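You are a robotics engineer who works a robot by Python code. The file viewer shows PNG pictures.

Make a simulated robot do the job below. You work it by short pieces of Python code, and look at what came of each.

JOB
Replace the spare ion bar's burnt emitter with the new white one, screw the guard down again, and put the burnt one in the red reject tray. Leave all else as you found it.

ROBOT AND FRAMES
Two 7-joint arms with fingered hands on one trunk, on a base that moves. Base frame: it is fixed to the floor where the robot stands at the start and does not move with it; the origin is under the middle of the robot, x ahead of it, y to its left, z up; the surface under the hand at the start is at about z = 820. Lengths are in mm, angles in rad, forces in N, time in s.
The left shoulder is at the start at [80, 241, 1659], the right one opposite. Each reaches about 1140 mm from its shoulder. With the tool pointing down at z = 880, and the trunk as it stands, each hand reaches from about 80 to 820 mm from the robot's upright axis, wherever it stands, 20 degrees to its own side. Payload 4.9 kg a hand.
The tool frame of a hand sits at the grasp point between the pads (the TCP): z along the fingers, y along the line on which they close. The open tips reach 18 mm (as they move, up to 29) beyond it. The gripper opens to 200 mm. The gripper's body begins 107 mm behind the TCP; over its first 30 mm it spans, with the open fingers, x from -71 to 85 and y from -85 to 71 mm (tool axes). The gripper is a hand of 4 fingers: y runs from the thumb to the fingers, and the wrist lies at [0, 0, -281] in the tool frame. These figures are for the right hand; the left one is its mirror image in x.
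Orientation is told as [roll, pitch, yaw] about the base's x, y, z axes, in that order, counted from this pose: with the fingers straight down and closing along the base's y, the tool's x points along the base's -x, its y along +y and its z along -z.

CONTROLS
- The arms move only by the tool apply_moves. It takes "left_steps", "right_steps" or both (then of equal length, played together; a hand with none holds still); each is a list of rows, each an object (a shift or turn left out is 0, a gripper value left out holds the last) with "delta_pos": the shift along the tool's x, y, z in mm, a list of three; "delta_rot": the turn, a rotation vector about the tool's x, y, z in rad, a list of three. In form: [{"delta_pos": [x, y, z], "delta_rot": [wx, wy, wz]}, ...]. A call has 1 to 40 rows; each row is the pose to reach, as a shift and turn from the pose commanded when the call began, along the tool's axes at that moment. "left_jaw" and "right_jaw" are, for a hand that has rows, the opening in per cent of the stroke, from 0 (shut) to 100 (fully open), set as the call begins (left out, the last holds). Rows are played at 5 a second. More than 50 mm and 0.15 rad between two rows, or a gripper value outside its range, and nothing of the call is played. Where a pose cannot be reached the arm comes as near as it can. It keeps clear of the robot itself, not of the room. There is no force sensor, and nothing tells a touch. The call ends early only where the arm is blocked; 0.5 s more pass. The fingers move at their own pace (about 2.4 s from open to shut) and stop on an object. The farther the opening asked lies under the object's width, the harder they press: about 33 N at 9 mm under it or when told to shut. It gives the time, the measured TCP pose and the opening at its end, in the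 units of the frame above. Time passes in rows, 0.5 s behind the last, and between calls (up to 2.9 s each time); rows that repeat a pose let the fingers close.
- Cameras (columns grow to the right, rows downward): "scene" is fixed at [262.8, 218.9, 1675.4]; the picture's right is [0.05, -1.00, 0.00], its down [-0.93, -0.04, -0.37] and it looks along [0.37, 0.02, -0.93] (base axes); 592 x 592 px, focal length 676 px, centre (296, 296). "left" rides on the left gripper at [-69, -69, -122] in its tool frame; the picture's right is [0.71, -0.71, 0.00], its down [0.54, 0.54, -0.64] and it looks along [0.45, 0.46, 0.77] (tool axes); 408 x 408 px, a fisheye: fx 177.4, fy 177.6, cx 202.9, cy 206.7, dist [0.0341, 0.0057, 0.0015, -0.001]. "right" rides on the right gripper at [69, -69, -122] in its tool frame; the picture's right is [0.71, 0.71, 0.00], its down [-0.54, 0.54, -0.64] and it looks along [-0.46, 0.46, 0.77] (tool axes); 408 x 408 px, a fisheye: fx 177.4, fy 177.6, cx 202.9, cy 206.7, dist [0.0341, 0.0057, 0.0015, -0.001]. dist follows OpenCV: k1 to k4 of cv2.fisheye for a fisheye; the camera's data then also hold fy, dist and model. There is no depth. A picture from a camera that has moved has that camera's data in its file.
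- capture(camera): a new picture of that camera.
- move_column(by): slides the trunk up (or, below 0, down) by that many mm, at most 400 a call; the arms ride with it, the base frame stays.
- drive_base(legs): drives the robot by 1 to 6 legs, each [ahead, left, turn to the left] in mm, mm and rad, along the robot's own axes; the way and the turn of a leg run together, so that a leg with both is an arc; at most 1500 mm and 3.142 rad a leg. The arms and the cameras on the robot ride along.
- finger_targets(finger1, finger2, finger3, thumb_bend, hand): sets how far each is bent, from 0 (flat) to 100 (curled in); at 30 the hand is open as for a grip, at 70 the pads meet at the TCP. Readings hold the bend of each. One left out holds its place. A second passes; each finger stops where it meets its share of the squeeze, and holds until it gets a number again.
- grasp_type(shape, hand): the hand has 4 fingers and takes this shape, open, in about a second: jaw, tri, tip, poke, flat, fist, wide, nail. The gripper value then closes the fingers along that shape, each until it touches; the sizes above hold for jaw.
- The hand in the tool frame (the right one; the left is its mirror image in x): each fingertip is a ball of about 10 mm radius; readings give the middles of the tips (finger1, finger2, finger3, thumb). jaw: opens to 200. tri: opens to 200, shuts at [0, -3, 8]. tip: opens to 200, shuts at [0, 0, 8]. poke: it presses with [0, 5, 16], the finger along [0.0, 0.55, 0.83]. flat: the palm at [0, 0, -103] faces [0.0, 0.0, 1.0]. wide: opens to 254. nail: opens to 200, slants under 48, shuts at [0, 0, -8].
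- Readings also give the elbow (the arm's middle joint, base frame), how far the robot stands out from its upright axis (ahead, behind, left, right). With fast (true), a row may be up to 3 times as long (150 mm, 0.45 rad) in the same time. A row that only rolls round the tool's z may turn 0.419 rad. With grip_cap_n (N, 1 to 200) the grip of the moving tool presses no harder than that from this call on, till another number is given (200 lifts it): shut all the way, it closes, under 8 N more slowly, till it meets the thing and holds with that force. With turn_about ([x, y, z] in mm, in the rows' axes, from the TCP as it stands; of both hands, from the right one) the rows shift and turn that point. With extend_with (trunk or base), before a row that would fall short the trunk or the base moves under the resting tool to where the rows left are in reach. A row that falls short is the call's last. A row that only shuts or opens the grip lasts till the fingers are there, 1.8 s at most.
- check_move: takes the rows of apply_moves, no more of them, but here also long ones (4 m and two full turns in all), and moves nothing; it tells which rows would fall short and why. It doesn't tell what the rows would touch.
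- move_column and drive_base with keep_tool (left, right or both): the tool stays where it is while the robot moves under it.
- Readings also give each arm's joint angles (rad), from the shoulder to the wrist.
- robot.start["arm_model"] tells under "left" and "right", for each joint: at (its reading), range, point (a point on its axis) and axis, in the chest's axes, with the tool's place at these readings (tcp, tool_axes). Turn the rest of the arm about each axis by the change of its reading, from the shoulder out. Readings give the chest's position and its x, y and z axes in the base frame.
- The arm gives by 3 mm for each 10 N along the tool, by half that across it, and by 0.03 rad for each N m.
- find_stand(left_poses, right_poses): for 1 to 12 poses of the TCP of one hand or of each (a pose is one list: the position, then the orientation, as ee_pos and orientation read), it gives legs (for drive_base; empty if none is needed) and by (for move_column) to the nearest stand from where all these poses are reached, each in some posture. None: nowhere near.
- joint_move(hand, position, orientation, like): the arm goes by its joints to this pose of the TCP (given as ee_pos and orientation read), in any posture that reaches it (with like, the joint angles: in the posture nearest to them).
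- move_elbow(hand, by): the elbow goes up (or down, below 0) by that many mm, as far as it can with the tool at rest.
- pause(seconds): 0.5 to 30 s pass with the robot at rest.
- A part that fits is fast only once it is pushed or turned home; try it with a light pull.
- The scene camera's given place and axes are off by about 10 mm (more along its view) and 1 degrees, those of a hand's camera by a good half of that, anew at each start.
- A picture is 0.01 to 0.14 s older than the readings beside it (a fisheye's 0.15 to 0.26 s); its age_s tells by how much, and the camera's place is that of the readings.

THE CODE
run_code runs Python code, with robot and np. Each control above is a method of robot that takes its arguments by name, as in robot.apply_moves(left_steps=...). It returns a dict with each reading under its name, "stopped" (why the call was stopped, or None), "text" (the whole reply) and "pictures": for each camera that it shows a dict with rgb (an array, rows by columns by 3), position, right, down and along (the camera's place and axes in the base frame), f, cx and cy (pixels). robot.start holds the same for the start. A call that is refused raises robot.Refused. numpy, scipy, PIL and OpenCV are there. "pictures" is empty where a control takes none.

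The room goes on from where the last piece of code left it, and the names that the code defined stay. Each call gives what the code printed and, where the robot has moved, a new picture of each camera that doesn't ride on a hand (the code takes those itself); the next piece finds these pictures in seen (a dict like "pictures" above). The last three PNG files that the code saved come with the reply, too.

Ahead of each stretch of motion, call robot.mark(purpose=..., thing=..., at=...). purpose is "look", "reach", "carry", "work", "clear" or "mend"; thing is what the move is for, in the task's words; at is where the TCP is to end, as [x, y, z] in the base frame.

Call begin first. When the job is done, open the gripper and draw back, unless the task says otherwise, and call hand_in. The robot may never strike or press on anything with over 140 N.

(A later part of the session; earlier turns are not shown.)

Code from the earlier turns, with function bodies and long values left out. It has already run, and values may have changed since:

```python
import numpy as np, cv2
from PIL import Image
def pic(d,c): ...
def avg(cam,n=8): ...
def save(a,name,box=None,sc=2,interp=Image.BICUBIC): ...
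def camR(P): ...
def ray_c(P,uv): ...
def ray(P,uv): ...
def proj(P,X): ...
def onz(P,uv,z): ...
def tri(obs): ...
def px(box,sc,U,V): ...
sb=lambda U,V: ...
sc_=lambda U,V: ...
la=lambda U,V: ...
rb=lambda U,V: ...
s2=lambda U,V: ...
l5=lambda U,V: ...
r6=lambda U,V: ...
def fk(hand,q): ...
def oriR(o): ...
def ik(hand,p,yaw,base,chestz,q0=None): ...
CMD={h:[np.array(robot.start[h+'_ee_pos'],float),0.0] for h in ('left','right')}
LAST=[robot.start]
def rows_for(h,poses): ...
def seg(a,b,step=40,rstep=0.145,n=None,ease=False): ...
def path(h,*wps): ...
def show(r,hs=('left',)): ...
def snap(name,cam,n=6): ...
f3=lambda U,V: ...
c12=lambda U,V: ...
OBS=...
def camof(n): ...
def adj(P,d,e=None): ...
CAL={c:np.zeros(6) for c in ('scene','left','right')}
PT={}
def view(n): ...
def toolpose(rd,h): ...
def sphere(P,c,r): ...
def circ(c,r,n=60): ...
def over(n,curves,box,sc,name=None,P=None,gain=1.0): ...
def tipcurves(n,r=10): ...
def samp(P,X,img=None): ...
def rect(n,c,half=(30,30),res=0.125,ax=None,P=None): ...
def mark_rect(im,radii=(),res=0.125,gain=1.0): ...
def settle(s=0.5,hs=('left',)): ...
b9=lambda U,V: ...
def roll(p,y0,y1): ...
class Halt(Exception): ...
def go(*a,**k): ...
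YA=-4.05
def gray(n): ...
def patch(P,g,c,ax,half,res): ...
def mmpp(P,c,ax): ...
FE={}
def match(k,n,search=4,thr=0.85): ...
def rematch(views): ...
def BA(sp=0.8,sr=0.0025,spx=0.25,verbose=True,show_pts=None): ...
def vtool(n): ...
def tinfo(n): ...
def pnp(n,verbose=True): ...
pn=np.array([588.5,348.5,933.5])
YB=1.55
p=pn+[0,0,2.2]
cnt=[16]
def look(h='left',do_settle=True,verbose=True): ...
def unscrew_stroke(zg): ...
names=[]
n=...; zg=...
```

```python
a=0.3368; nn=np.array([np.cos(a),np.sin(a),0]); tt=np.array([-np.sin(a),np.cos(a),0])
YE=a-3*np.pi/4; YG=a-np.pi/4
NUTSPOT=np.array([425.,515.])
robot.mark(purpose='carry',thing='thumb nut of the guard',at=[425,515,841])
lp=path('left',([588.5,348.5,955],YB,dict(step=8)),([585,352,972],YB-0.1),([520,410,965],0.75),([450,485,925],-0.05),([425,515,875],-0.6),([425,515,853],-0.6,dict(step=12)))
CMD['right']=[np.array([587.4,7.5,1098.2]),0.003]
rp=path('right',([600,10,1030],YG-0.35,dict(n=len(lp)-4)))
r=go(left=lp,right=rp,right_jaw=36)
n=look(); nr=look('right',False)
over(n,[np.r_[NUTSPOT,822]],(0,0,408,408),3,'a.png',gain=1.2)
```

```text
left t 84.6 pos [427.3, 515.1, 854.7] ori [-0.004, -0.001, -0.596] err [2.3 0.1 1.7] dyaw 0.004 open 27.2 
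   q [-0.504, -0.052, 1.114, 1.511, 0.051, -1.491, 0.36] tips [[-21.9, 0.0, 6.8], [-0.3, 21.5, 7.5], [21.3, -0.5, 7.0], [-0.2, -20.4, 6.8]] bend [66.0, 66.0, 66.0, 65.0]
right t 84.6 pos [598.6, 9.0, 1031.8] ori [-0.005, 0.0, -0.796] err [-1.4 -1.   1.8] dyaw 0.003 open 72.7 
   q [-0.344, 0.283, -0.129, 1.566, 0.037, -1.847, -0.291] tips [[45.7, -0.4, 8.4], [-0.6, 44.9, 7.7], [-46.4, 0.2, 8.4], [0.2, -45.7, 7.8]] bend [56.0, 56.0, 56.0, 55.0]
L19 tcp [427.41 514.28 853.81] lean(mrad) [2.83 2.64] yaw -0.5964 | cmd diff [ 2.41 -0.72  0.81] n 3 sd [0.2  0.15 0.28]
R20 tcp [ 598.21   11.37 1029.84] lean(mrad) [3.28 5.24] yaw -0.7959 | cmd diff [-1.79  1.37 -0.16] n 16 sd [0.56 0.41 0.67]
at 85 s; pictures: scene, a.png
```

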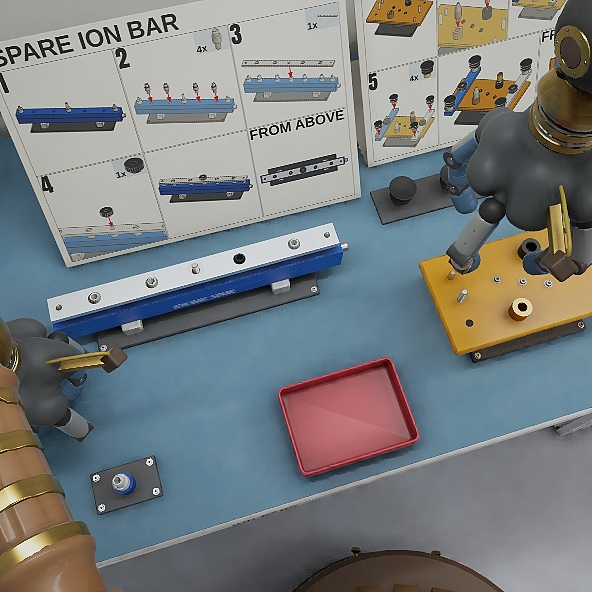

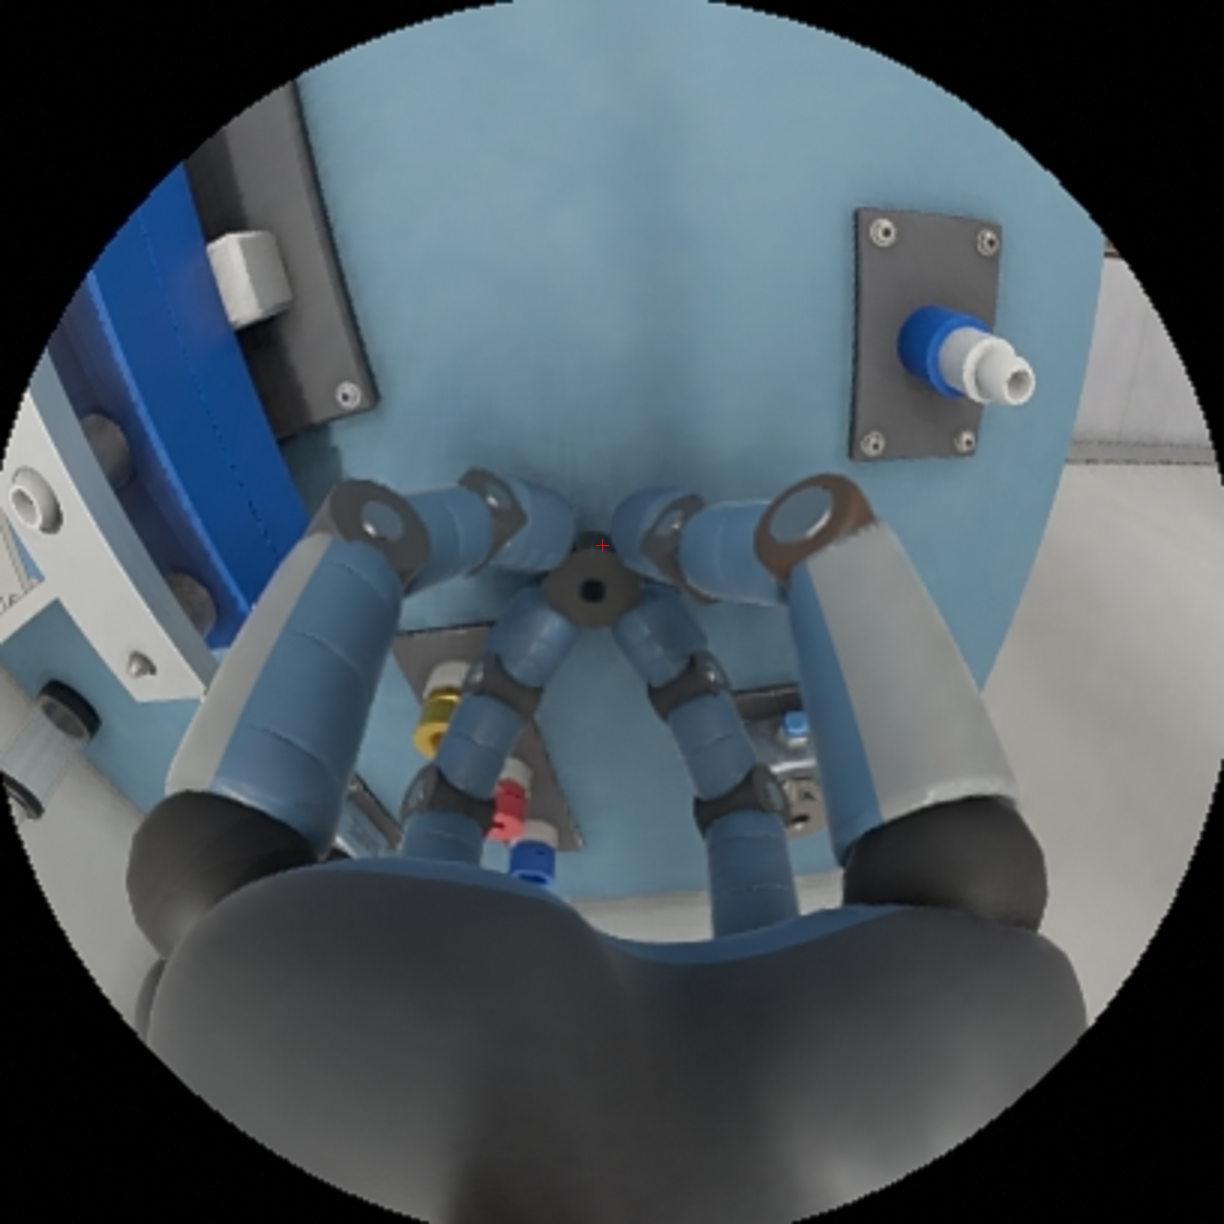

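```python
for k,uv in {'h1':f3(883,232),'h2':f3(988,241),'h3':f3(966,441),'h4':f3(873,443),'scrL':f3(348,395),'new':f3(1018,381),'pinL':None}.items():
    if uv: print(k,np.array(uv)-proj(view('L19'),PT[k])); OBS[k]['L19']=uv
for k in ('h1','h2','h3','h4'): FE[k]['ref']='L19'; FE[k]['half']=6
BA(verbose=False)
for k in ('h1','h2','h3','h4'):
    for n in ('S0','L1','L2','L3','L4','L5','L6','L10','L11','L12','L13','L14','L15'):
        m=match(k,n,thr=0.75)
        if m is not None: OBS[k][n]=m
BA(show_pts=('h1','h2','h3','h4','new','nut','scrL','scrR','bL','bR','cLnear'))
r=go(left=[([425,515,846],-0.6),([425,515,842],-0.6),([425,515,840],-0.6)])
n=look()
Image.fromarray(np.hstack([over(k,[],(150,140,250,240),7,gain=1.5) for k in ('L19',n)])).save('b.png')
```

```text
h1 [-0.03 -0.41]
h2 [0.43 0.72]
h3 [0.41 1.29]
h4 [-0.75 -0.58]
scrL [-0.65 -0.32]
new [ 0.68 -0.71]
scene [4.84 9.36 8.9 ] [6.04 3.79 0.85] sd [1.87 2.55 3.33] [2.5  2.05 2.67]
left [3.4  3.85 0.95] [4.95 7.7  0.23] sd [0.35 2.09 2.41] [1.09 2.01 2.29]
right [ 3.29  0.83 -1.21] [-0.75 -7.1  -0.12] sd [1.87 2.86 2.63] [5.3  4.08 3.56]
L0 14 med 0.14 bad [] [-0.18 -0.15 -0.56] [ 0.59 -0.62  0.15]
L1 48 med 0.08 bad [('_b34', 1.1), ('_b52', 1.2)] [-0.56  1.25 -1.64] [0.16 1.13 2.35]
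L10 12 med 0.06 bad [] [ 0.38 -0.06  0.49] [ 0.86 -0.59 -0.35]
L11 19 med 0.08 bad [] [-0.1   0.26  0.66] [ 0.87  0.43 -1.58]
L12 15 med 0.1 bad [] [ 0.45 -0.17 -0.33] [1.28 1.55 0.98]
L13 22 med 0.06 bad [] [ 0.17 -0.58  0.63] [ 0.23  0.03 -1.04]
L14 19 med 0.06 bad [] [-0.31  0.57 -1.  ] [ 1.22  0.79 -1.45]
L15 18 med 0.05 bad [] [0.38 0.27 0.44] [-0.44 -0.59  0.13]
L16 12 med 0.07 bad [] [-0.29  0.77  0.04] [-2.05 -0.83 -0.07]
L17 12 med 0.04 bad [] [-0.69 -0.83  0.63] [-1.05 -0.01  1.17]
L18 12 med 0.03 bad [] [0.83 0.77 0.16] [-0.61 -1.14  0.39]
L19 6 med 0.12 bad [] [ 0.02  0.6  -0.58] [-0.12 -0.6  -0.47]
L2 36 med 0.11 bad [] [-0.    0.2   0.77] [ 0.01  2.24 10.39]
L3 31 med 0.09 bad [] [ 1.23 -0.54 -0.21] [-1.08 -2.06 -1.41]
L4 25 med 0.08 bad [('mid2', 1.8)] [-0.56 -0.12  0.66] [0.88 0.78 0.06]
L5 20 med 0.07 bad [] [ 0.43  0.07 -0.79] [1.01 0.74 1.5 ]
L6 18 med 0.07 bad [] [ 0.07 -0.93 -0.24] [ 0.84 -0.39  0.3 ]
L7 14 med 0.04 bad [] [-0.82 -0.74 -0.05] [-1.17  1.38  0.42]
R0 20 med 0.19 bad [] [ 0.24 -0.15  0.18] [ 0.04 -0.24 -1.08]
R20 16 med 0.15 bad [] [-0.06  0.36 -0.14] [-0.3   0.18  0.72]
S0 74 med 0.08 bad []
cLnear [514.97 512.85 911.18] sd [0.52 0.54 3.32]
nut [588.36 348.37 927.64] sd [0.38 0.4  3.26]
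scrR [604.17 202.58 827.96] sd [0.66 0.63 3.32]
scrL [509.94 472.22 826.69] sd [0.43 0.43 3.38]
h1 [369.34 395.12 825.79] sd [0.63 0.64 3.31]
h2 [335.53 383.   825.85] sd [0.72 0.73 3.31]
h3 [314.39 444.64 826.37] sd [0.81 0.78 3.32]
h4 [347.9  456.36 825.78] sd [0.72 0.7  3.32]
new [341.63 419.57 867.31] sd [0.83 0.74 3.32]
bR [750.03 141.85 824.25] sd [1.54 1.04 3.81]
bL [623.17 539.42 824.04] sd [0.7  0.88 3.79]
left t 86.2 pos [424.6, 512.7, 841.5] ori [-0.005, -0.001, -0.595] err [-0.4 -2.3  1.5] dyaw 0.005 open 27.2 
   q [-0.497, -0.044, 1.117, 1.477, 0.044, -1.457, 0.349] tips [[-21.9, 0.0, 6.8], [-0.3, 21.5, 7.5], [21.3, -0.5, 7.0], [-0.2, -20.4, 6.8]] bend [66.0, 66.0, 66.0, 65.0]
L21 tcp [425.34 513.64 839.94] lean(mrad) [-0.24  5.01] yaw -0.5963 | cmd diff [ 0.34 -1.36 -0.06] n 5 sd [0.15 0.1  0.22]
at 87 s; pictures: scene, b.png
```

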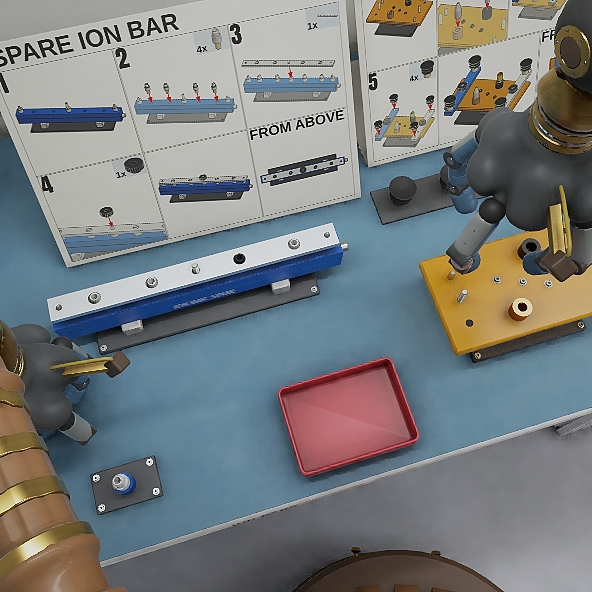

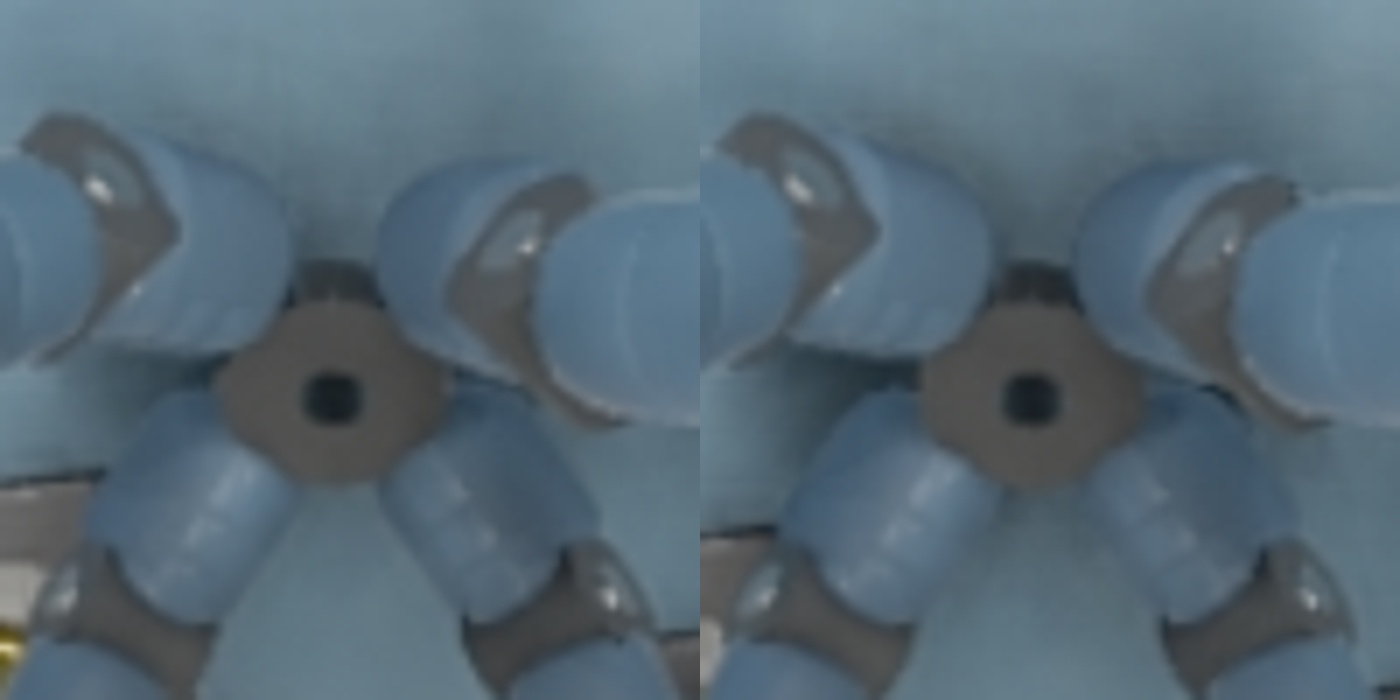

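```python
r=go(left=[([425,515,838],-0.6)])
n=look()
Image.fromarray(np.hstack([over(k,[],(150,140,250,240),7,gain=1.5) for k in ('L21',n)])).save('b.png')
```

```text
left t 87.9 pos [424.7, 514.2, 838.1] ori [-0.005, -0.001, -0.595] err [-0.3 -0.8  0.1] dyaw 0.005 open 27.6 
   q [-0.496, -0.038, 1.119, 1.466, 0.038, -1.452, 0.344] tips [[-21.3, -0.1, 7.0], [-0.2, 21.7, 7.8], [20.6, 0.2, 6.9], [-0.2, -20.4, 6.8]] bend [66.0, 66.0, 66.0, 65.0]
L22 tcp [425.72 513.85 837.81] lean(mrad) [-1.92  5.25] yaw -0.5967 | cmd diff [ 0.72 -1.15 -0.19] n 5 sd [0.14 0.09 0.21]
at 88 s; pictures: scene, b.png
```

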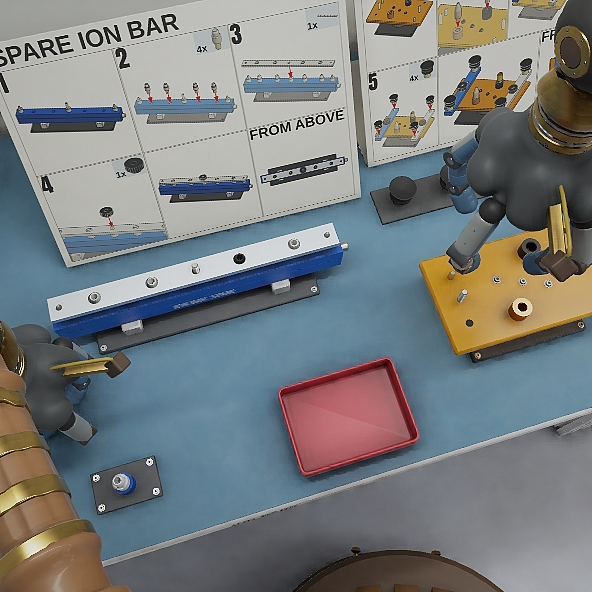

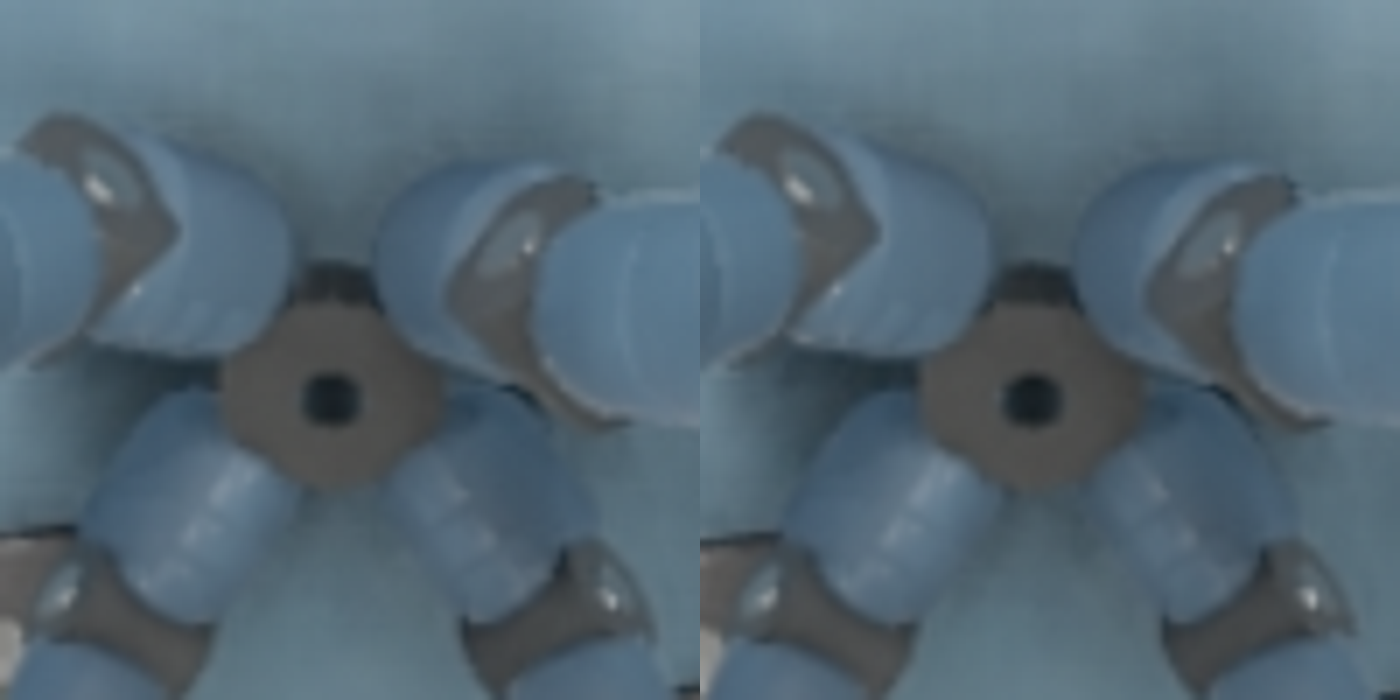

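```python
r=go(left=[([425,515,835],-0.6)])
n=look()
Image.fromarray(np.hstack([over(k,[],(150,140,250,240),7,gain=1.5) for k in ('L21',n)])).save('b.png')
```

```text
left t 89.1 pos [424.7, 514.1, 837.8] ori [0.0, -0.003, -0.597] err [-0.3 -0.9  2.8] dyaw 0.003 open 28.0 
   q [-0.496, -0.042, 1.117, 1.468, 0.042, -1.447, 0.346] tips [[-21.3, -0.1, 7.0], [-0.2, 21.7, 7.8], [21.0, -0.4, 6.8], [-0.2, -20.4, 6.8]] bend [66.0, 66.0, 66.0, 64.0]
L23 tcp [425.86 513.85 837.5 ] lean(mrad) [-3.88  3.22] yaw -0.5969 | cmd diff [ 0.86 -1.15  2.5 ] n 5 sd [0.14 0.1  0.22]
at 90 s; pictures: scene, b.png
```

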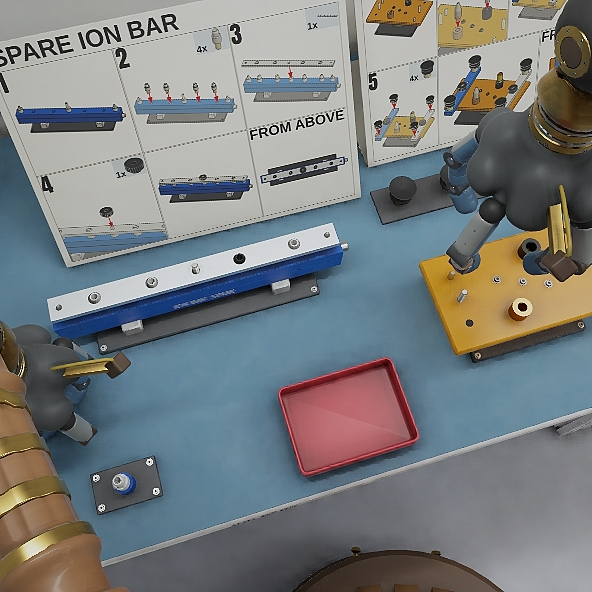

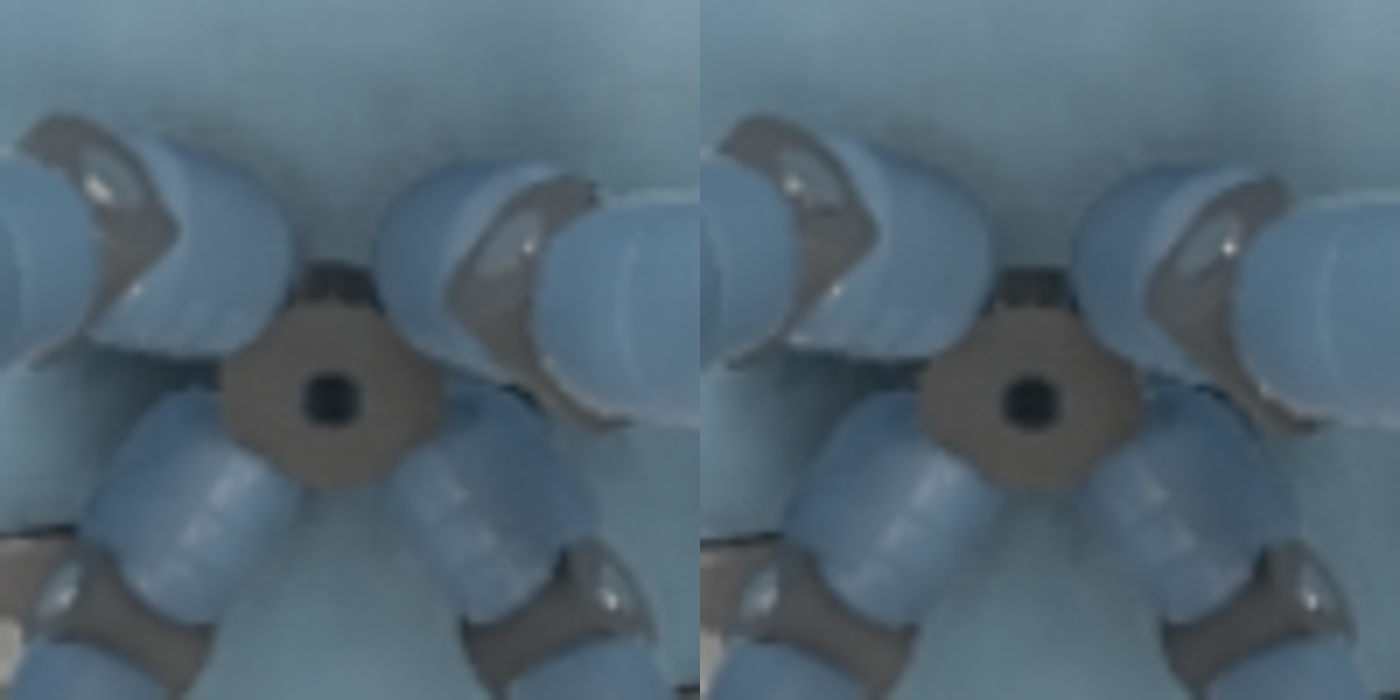

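```python
robot.mark(purpose='clear',thing='thumb nut of the guard',at=[415,520,915])
r=go(left=[([425,515,837.5],-0.6),([425,515,839.5],-0.6),([425,515,846],-0.6),([425,515,862],-0.6)]+seg(([425,515,862],-0.6),([415,520,915],-1.3)),left_jaw=23)
nA=look()
robot.mark(purpose='reach',thing='guard',at=[540,315,1030])
r=robot.drive_base(legs=[[0,100,0.35]],keep_tool='left'); LAST[0]=r; print(r['text'])
```

```text
left t 91.9 pos [415.5, 517.7, 917.4] ori [-0.001, -0.002, -1.298] err [ 0.5 -2.3  2.4] dyaw 0.002 open 46.1 
   q [-0.637, -0.161, 1.173, 1.693, 0.15, -1.627, -0.253] tips [[-32.2, 0.8, 8.4], [0.2, 33.4, 7.8], [31.9, 0.0, 7.9], [0.2, -32.2, 8.4]] bend [61.0, 61.0, 61.0, 61.0]
L24 tcp [415.78 519.64 916.63] lean(mrad) [0.44 1.55] yaw -1.2993 | cmd diff [ 0.78 -0.36  1.63] n 6 sd [0.24 0.22 0.46]
time: 95.8
left_ee_pos: [417.4, 514.4, 917.5]
left_orientation: [0.001, -0.001, -1.305]
left_opening: 46.1
left_shape: jaw
left_bend: [61.0, 61.0, 61.0, 61.0]
left_fingertips: [[-32.2, 0.8, 8.4], [0.2, 33.4, 7.8], [31.9, 0.0, 7.9], [0.2, -32.2, 8.4]]
left_joint angles: [-0.812, 0.04, 0.85, 1.609, -0.03, -1.632, -0.122]
left_elbow: [29.7, 355.7, 1211.7]
right_ee_pos: [541.7, 305.1, 1030.8]
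right_orientation: [-0.005, 0.0, -0.452]
right_opening: 73.0
right_shape: jaw
right_bend: [56.0, 56.0, 56.0, 55.0]
right_fingertips: [[45.7, -0.4, 8.4], [-0.6, 44.9, 7.7], [-46.4, 0.2, 8.4], [0.2, -45.7, 7.8]]
right_joint angles: [-0.344, 0.281, -0.129, 1.567, 0.035, -1.847, -0.291]
right_elbow: [262.4, 2.7, 1242.5]
trunk travel left (down, up): [-678.0, 162.0]
robot x, y, heading: [-14.0, 92.2, 0.347]
stands out: [675.0, 300.0, 352.0, 340.0]
chest position: [-13.0, 98.7, 1659.1]
chest axes: [[0.9397, 0.342, -0.0034], [-0.342, 0.9397, -0.0004], [0.003, 0.0016, 1.0]]
at 96 s; pictures: scene
```

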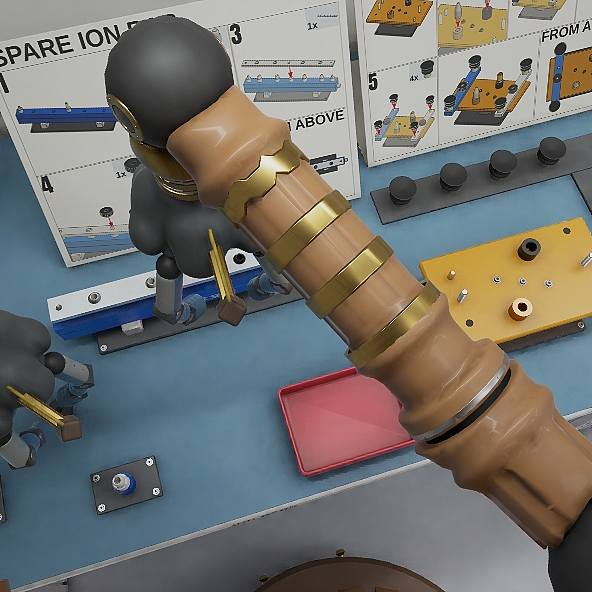

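```python
CMD['right']=[np.array([541.7,305.1,1030.8]),-0.452]
nl=look(); nr=look('right',False); show(LAST[0],('left','right'))
over(nl,[PT[k] for k in ('nut','e1','e2','e3','e4','pinR','pinL')]+[circ([425.8,513.8,836.8],14.6)],(0,0,408,408),3,'a.png',gain=1.2)
over(nr,[PT[k] for k in ('nut','e1','e2','e3','e4','pinR','pinL')],(0,0,408,408),3,'b.png')
print(nl,nr)
```

```text
L25 tcp [418.13 514.51 916.78] lean(mrad) [-0.75  1.85] yaw -1.3028 | cmd diff [ 3.13 -5.49  1.78] n 6 sd [0.24 0.23 0.46]
R26 tcp [ 543.22  304.48 1031.6 ] lean(mrad) [3.21 4.27] yaw -0.4484 | cmd diff [ 1.52 -0.62  0.8 ] n 30 sd [0.3  0.19 0.2 ]
left t 96.3 pos [417.3, 514.7, 917.5] ori [0.002, -0.001, -1.305] err [ 2.3 -5.3  2.5] dyaw -0.005 open 46.1 
   q [-0.812, 0.04, 0.85, 1.609, -0.028, -1.632, -0.122] tips [[-32.2, 0.8, 8.4], [0.2, 33.4, 7.8], [31.9, 0.0, 7.9], [0.2, -32.2, 8.4]] bend [61.0, 61.0, 61.0, 61.0]
right t 96.3 pos [541.6, 305.2, 1030.9] ori [-0.005, 0.0, -0.452] err [-0.1  0.1  0.1] dyaw 0.0 open 73.0 
   q [-0.344, 0.281, -0.129, 1.567, 0.035, -1.847, -0.291] tips [[45.7, -0.4, 8.4], [-0.6, 44.9, 7.7], [-46.4, 0.2, 8.4], [0.2, -45.7, 7.8]] bend [56.0, 56.0, 56.0, 55.0]
L25 R26
at 96 s; pictures: scene, a.png, b.png
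```

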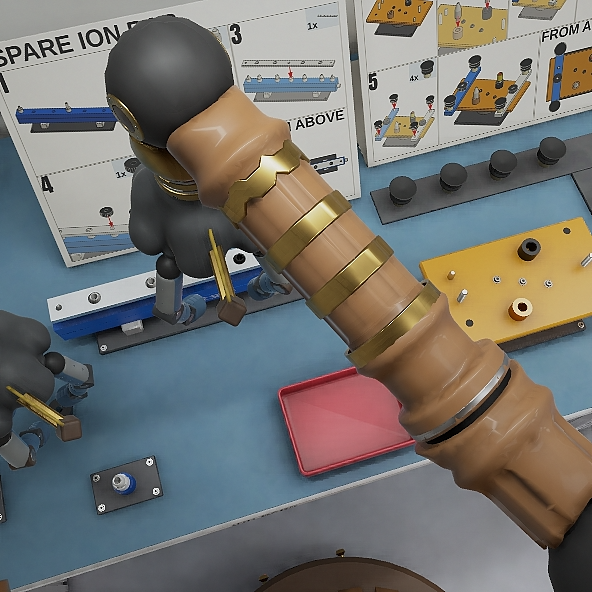

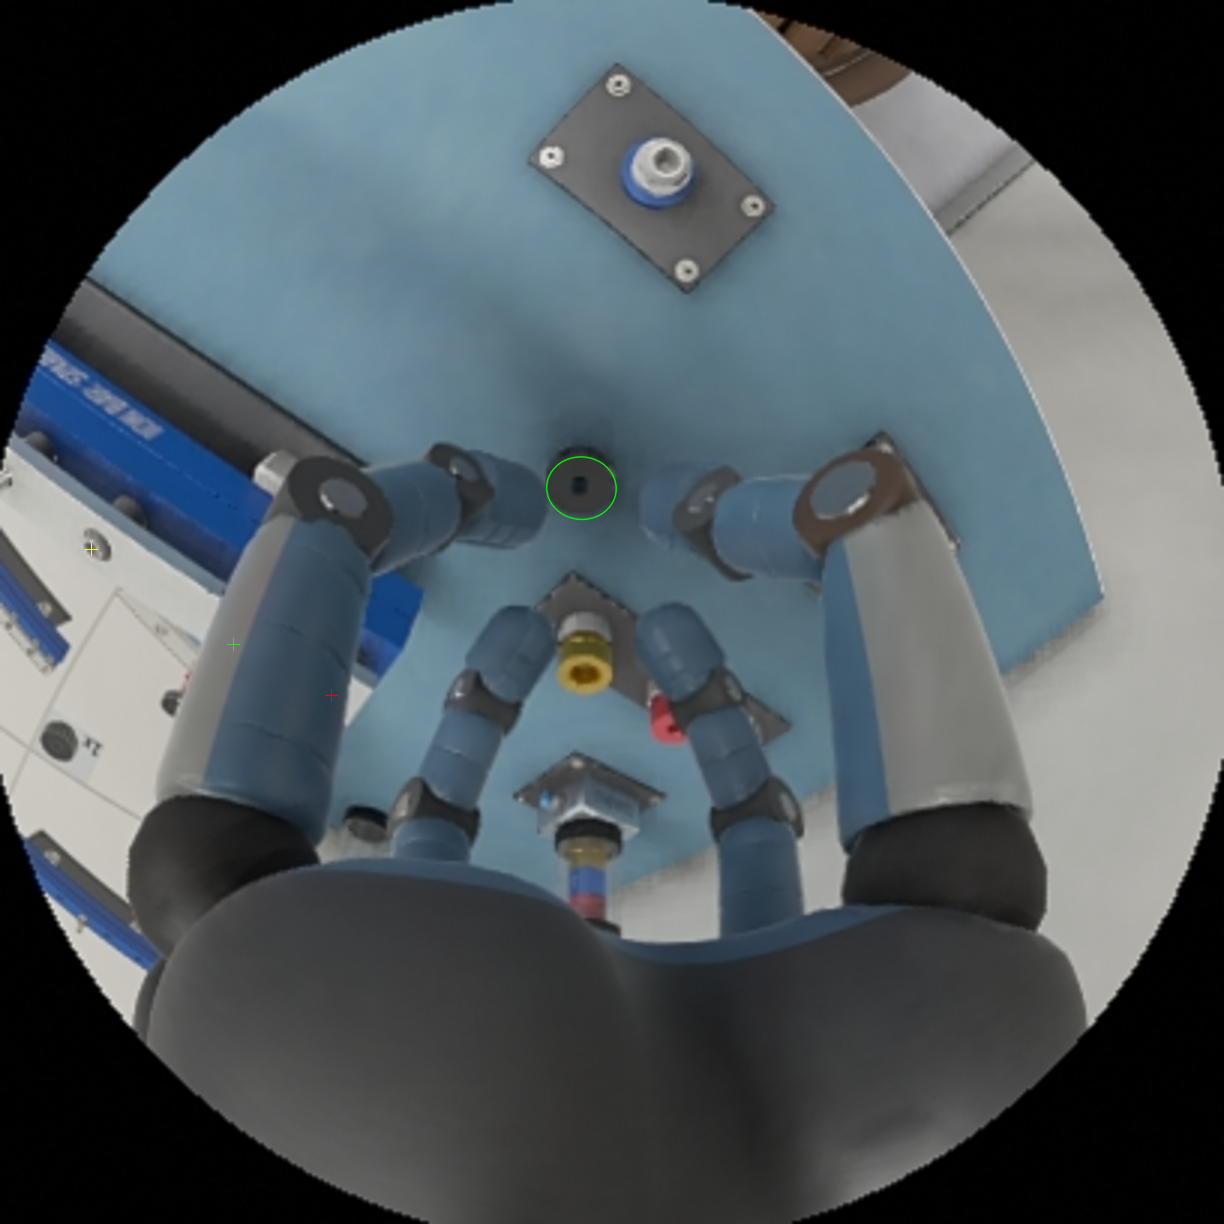

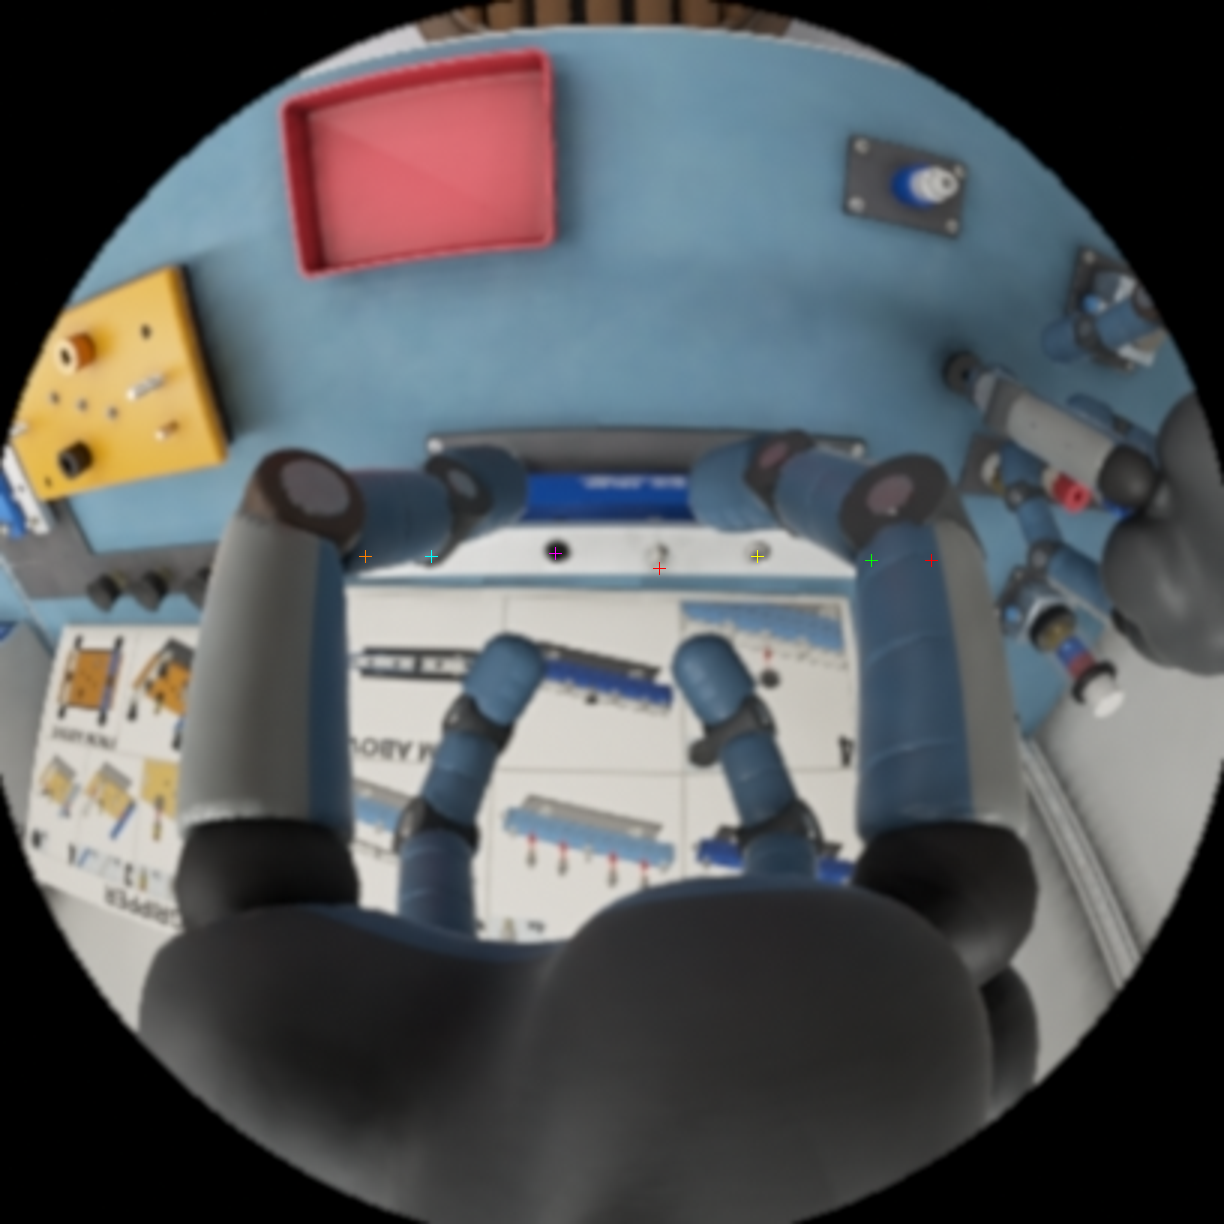

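```python
for k,uv in {'h1':f3(551,157),'h2':f3(618,85),'h3':f3(753,206),'h4':f3(686,271),'new':f3(667,159)}.items(): 
    if 'L25' not in OBS[k]: OBS[k]['L25']=uv
OBS['new']['R26']=f3(946,183); OBS['e3']['R26']=f3(557,551)
BA(show_pts=('h1','new','nut','e1','e2','e3','e4','pinL','pinR','cLnear','cLfar'),verbose=False)
print({k:(CAL[k][:3],CAL[k][3:]*1000) for k in CAL}); print(tinfo('R26'))
for k in ('new','nut','e1','e2','e3','e4','pinL','pinR','cLnear','cLfar'): print(k,PT[k],round(PT[k]@nn,2),round(PT[k]@tt,2))
C0=PT['nut'].copy(); zz=np.array([0,0,1.])
def grid(im,c,half,res,step=5):
    im=np.ascontiguousarray((255*(np.clip(im,0,255)/255)**(1/1.4)).astype(np.uint8))
    for z in np.arange(np.ceil((c[2]-half[1])/step)*step,c[2]+half[1],step):
        v=int((c[2]+half[1]-z)/res); cv2.line(im,(0,v),(12,v),(255,0,0),1); cv2.line(im,(im.shape[1]//2-6,v),(im.shape[1]//2+6,v),(255,0,0),1); cv2.putText(im,str(int(z)),(14,v+4),0,0.4,(255,0,0),1)
    return im
ims=[]
for n_,t_,dn in (('L19',120,-15),('L25',50,-15),('L19',120,-19),('L6',-110,-15)):
    c=C0+tt*t_+nn*dn; c[2]=895; ims.append(grid(rect(n_,c,(55,30),res=0.14,ax=(-tt,-zz)),c,(55,30),0.14))
Image.fromarray(np.vstack([np.hstack(ims[:2]),np.hstack(ims[2:])])).save('a.png')
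ims=[]
for n_ in ('L19','L6','L4','L25'):
    c=PT['new'].copy(); c[2]=845; d=view(n_)['position']-c; d[2]=0; d/=np.linalg.norm(d); a_=np.cross(zz,d)
    ims.append(grid(rect(n_,c,(22,35),res=0.12,ax=(a_,-zz)),c,(22,35),0.12))
Image.fromarray(np.hstack(ims)).save('b.png')
```

```text
{'scene': (array([4.92, 9.6 , 8.54]), array([5.94, 3.94, 0.77])), 'left': (array([3.33, 3.6 , 1.35]), array([4.94, 7.79, 0.27])), 'right': (array([ 2.28,  1.27, -2.09]), array([ 0.76, -6.46, -2.52]))}
R26 tcp [ 543.45  305.34 1030.68] lean(mrad) [3.62 3.15] yaw -0.4503
new [340.8  419.47 866.29] 460.28 283.28
nut [588.26 348.27 927.08] 670.3 134.31
e1 [547.13 465.56 914.7 ] 670.24 258.59
e2 [569.81 399.78 914.6 ] 669.91 189.01
e3 [606.43 296.06 912.84] 670.2 79.02
e4 [629.63 230.19 913.55] 670.32 9.18
pinL [532.95 506.43 911.95] 670.37 301.85
pinR [643.77 190.28 911.89] 670.48 -33.16
cLnear [514.8  512.92 910.6 ] 655.38 313.97
cLfar [543.14 522.77 910.01] 685.38 313.91
at 96 s; pictures: a.png, b.png
```

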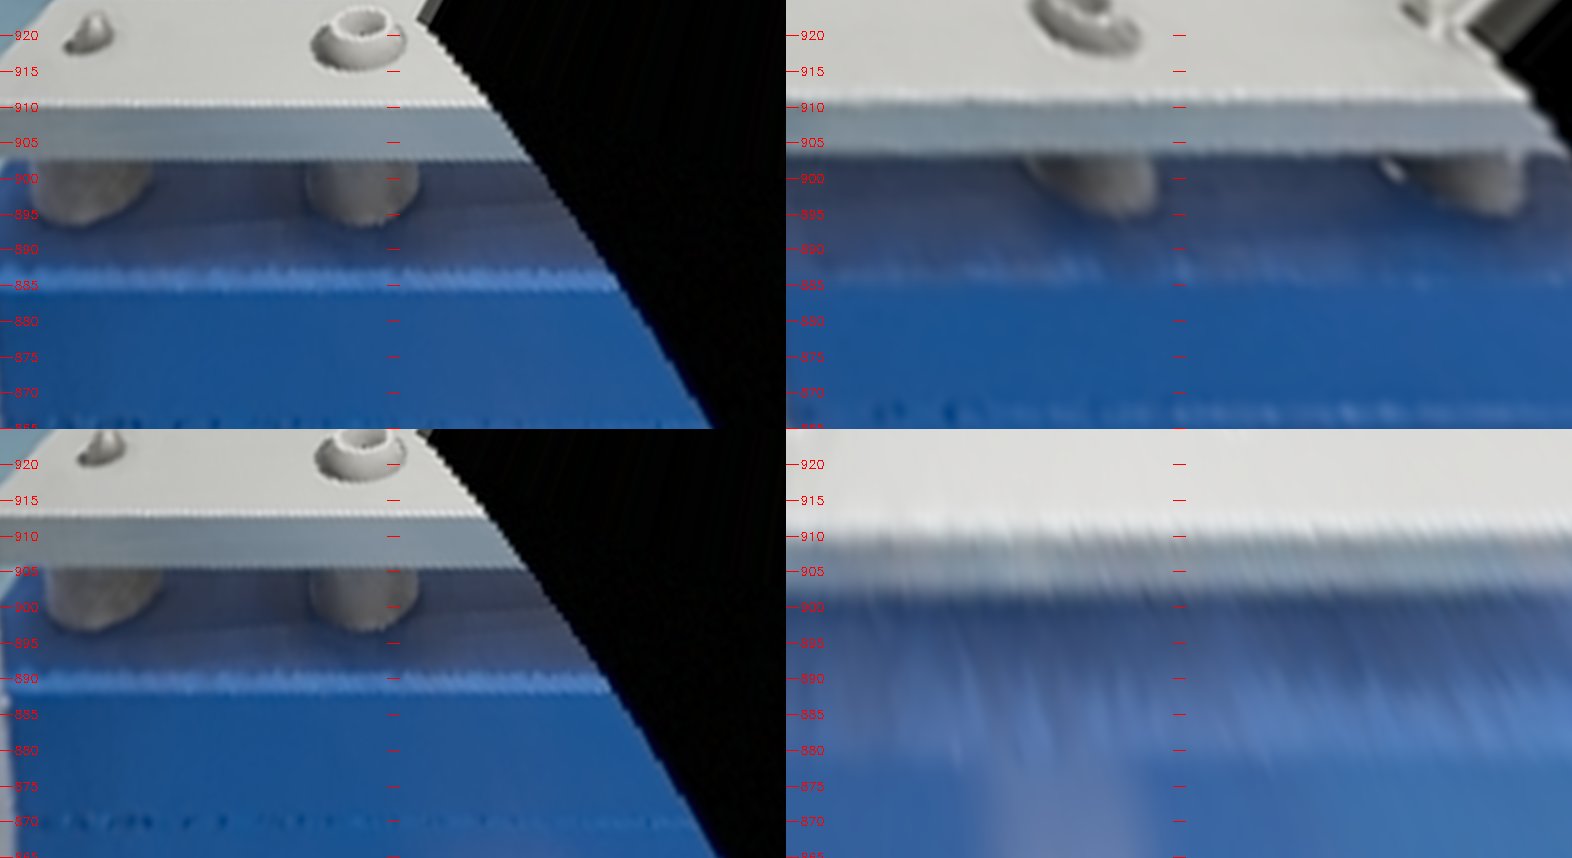

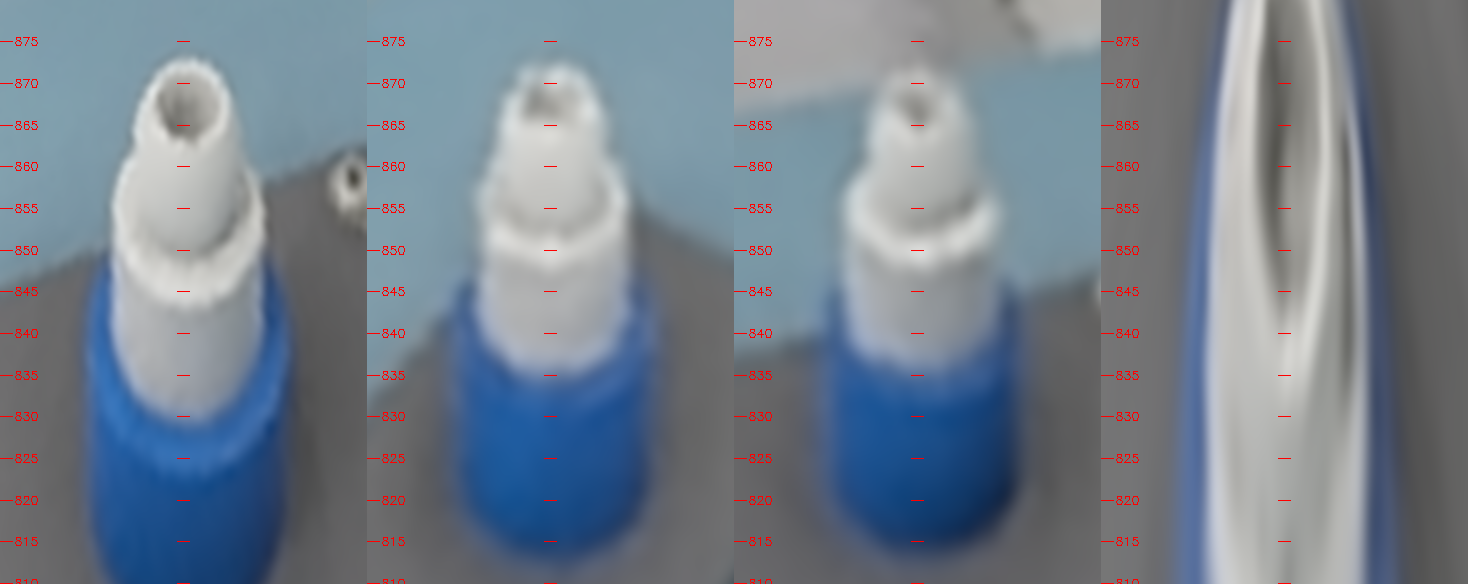

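```python
CMD['right']=[np.array([542.6,305.2,1030.8]),-0.451]
CMD['left']=[np.array([417.7,514.6,916.9]),-1.304]
pg=np.array([588.3,348.3,913.5])
robot.mark(purpose='reach',thing='guard',at=pg.tolist())
r=go(right=path('right',([570,333,995],YG),([585,346,965],YG),(pg+[0,0,28],YG)))
nr=look('right')
over(nr,[PT[k] for k in ('nut','e1','e2','e3','e4','pinR','pinL')]+tipcurves(nr),(0,80,408,330),3.8,'b.png')
```

```text
right t 97.6 pos [588.2, 348.7, 940.9] ori [-0.008, 0.0, -0.452] err [-0.1  0.4 -0.6] dyaw -0.003 open 73.0 
   q [-0.36, 0.426, -0.133, 1.141, 0.052, -1.567, -0.29] tips [[45.7, -0.4, 8.4], [-0.6, 44.9, 7.7], [-46.4, 0.2, 8.4], [0.2, -45.7, 7.8]] bend [56.0, 56.0, 56.0, 55.0]
R27 tcp [587.98 347.33 940.98] lean(mrad) [0.74 2.59] yaw -0.4509 | cmd diff [-0.32 -0.97 -0.52] n 10 sd [0.26 0.25 0.3 ]
at 98 s; pictures: scene, b.png
```

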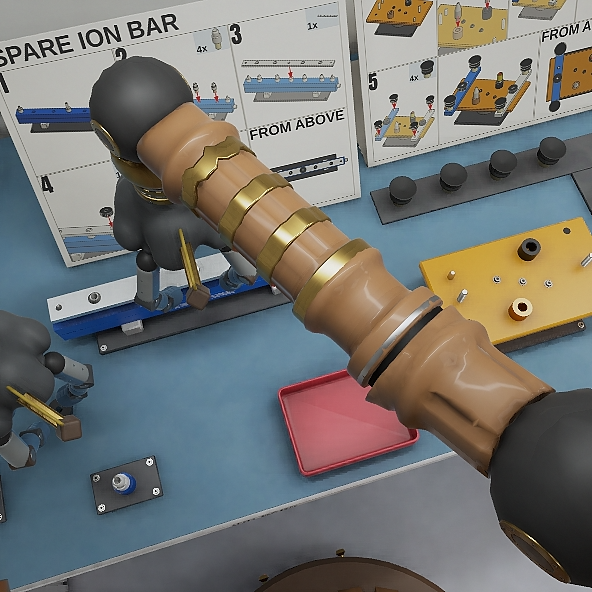

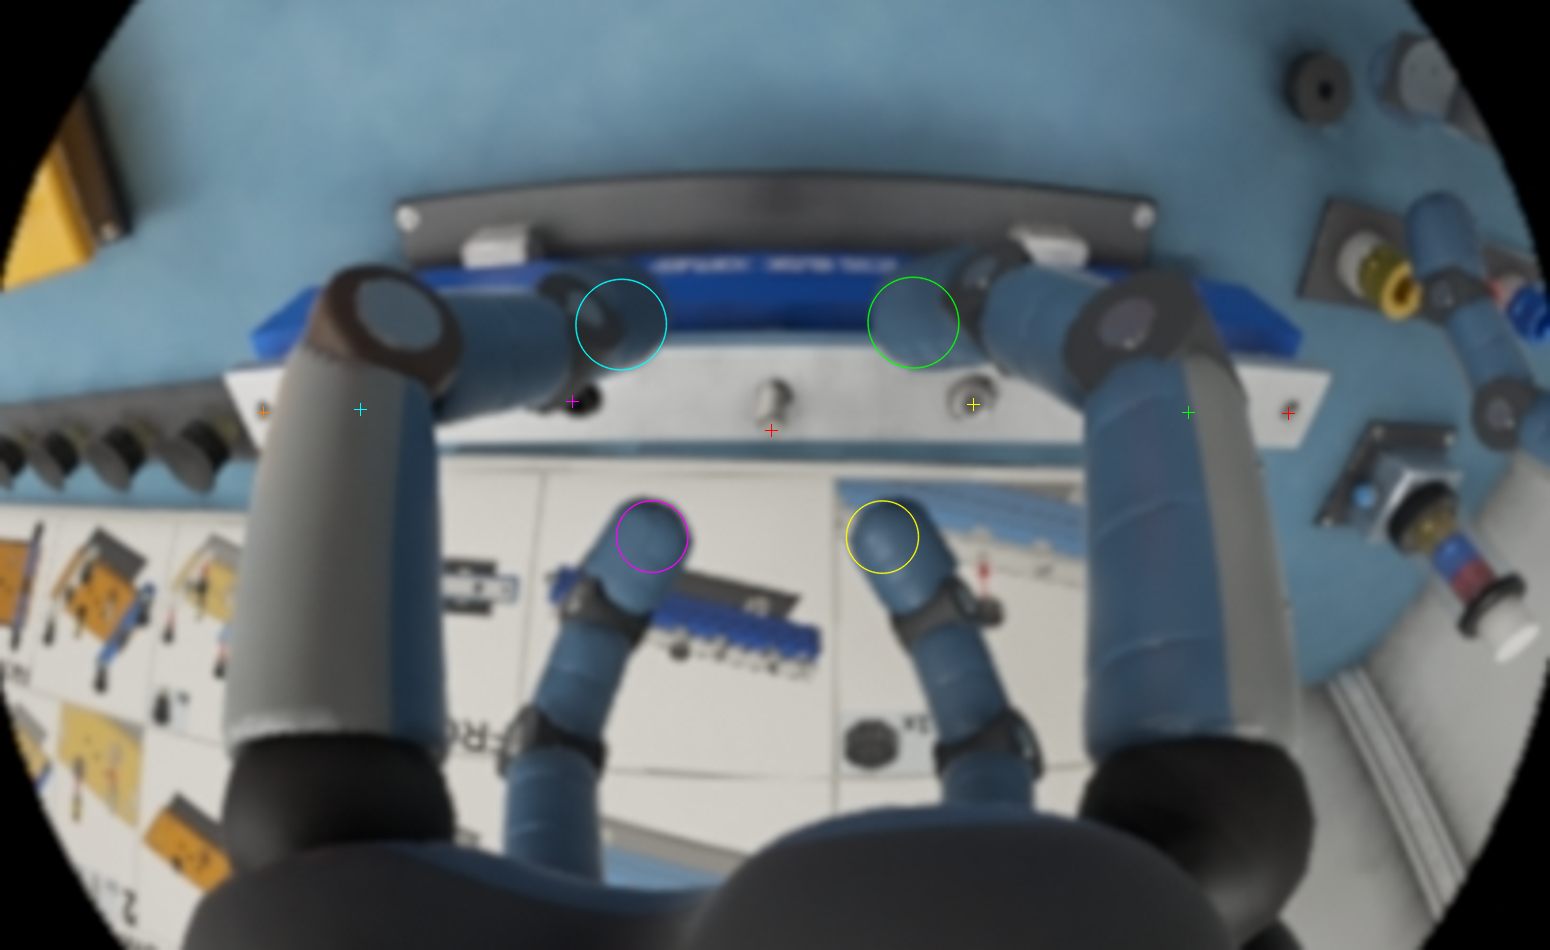

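```python
pg=np.array([588.4,348.7,914.0])
r=go(right=[(pg+[0,0,12],YG),(pg,YG)],quiet=True)
r=go(right=[(pg,YG)]*4,right_jaw=17,grip_cap_n=14)
nG0=look('right'); show(LAST[0],('right',)); SG0=snap('SG0','scene')
over(nG0,[PT[k] for k in ('nut','e1','e2','e3','e4','pinR','pinL')]+tipcurves(nG0),(0,80,408,330),3.8,'b.png')
```

```text
right t 101.2 pos [589.0, 350.1, 913.7] ori [-0.006, -0.001, -0.452] err [ 0.6  1.4 -0.3] dyaw -0.003 open 51.1 
   q [-0.365, 0.438, -0.133, 1.054, 0.054, -1.491, -0.29] tips [[30.1, -1.6, 4.6], [-2.0, 30.9, 5.9], [-30.1, 0.3, 6.6], [0.1, -30.8, 6.4]] bend [63.0, 63.0, 63.0, 60.0]
R28 tcp [587.82 348.54 912.9 ] lean(mrad) [-4.75  0.19] yaw -0.4502 | cmd diff [-0.58 -0.16 -1.1 ] n 8 sd [0.23 0.23 0.21]
right t 101.7 pos [588.9, 350.1, 913.6] ori [-0.006, -0.001, -0.452] err [ 0.5  1.4 -0.4] dyaw -0.003 open 51.1 
   q [-0.365, 0.438, -0.133, 1.054, 0.054, -1.491, -0.29] tips [[30.5, -2.0, 6.0], [-2.0, 30.9, 5.9], [-30.1, 0.3, 6.6], [0.1, -30.8, 6.4]] bend [63.0, 63.0, 63.0, 60.0]
at 102 s; pictures: scene, b.png
```

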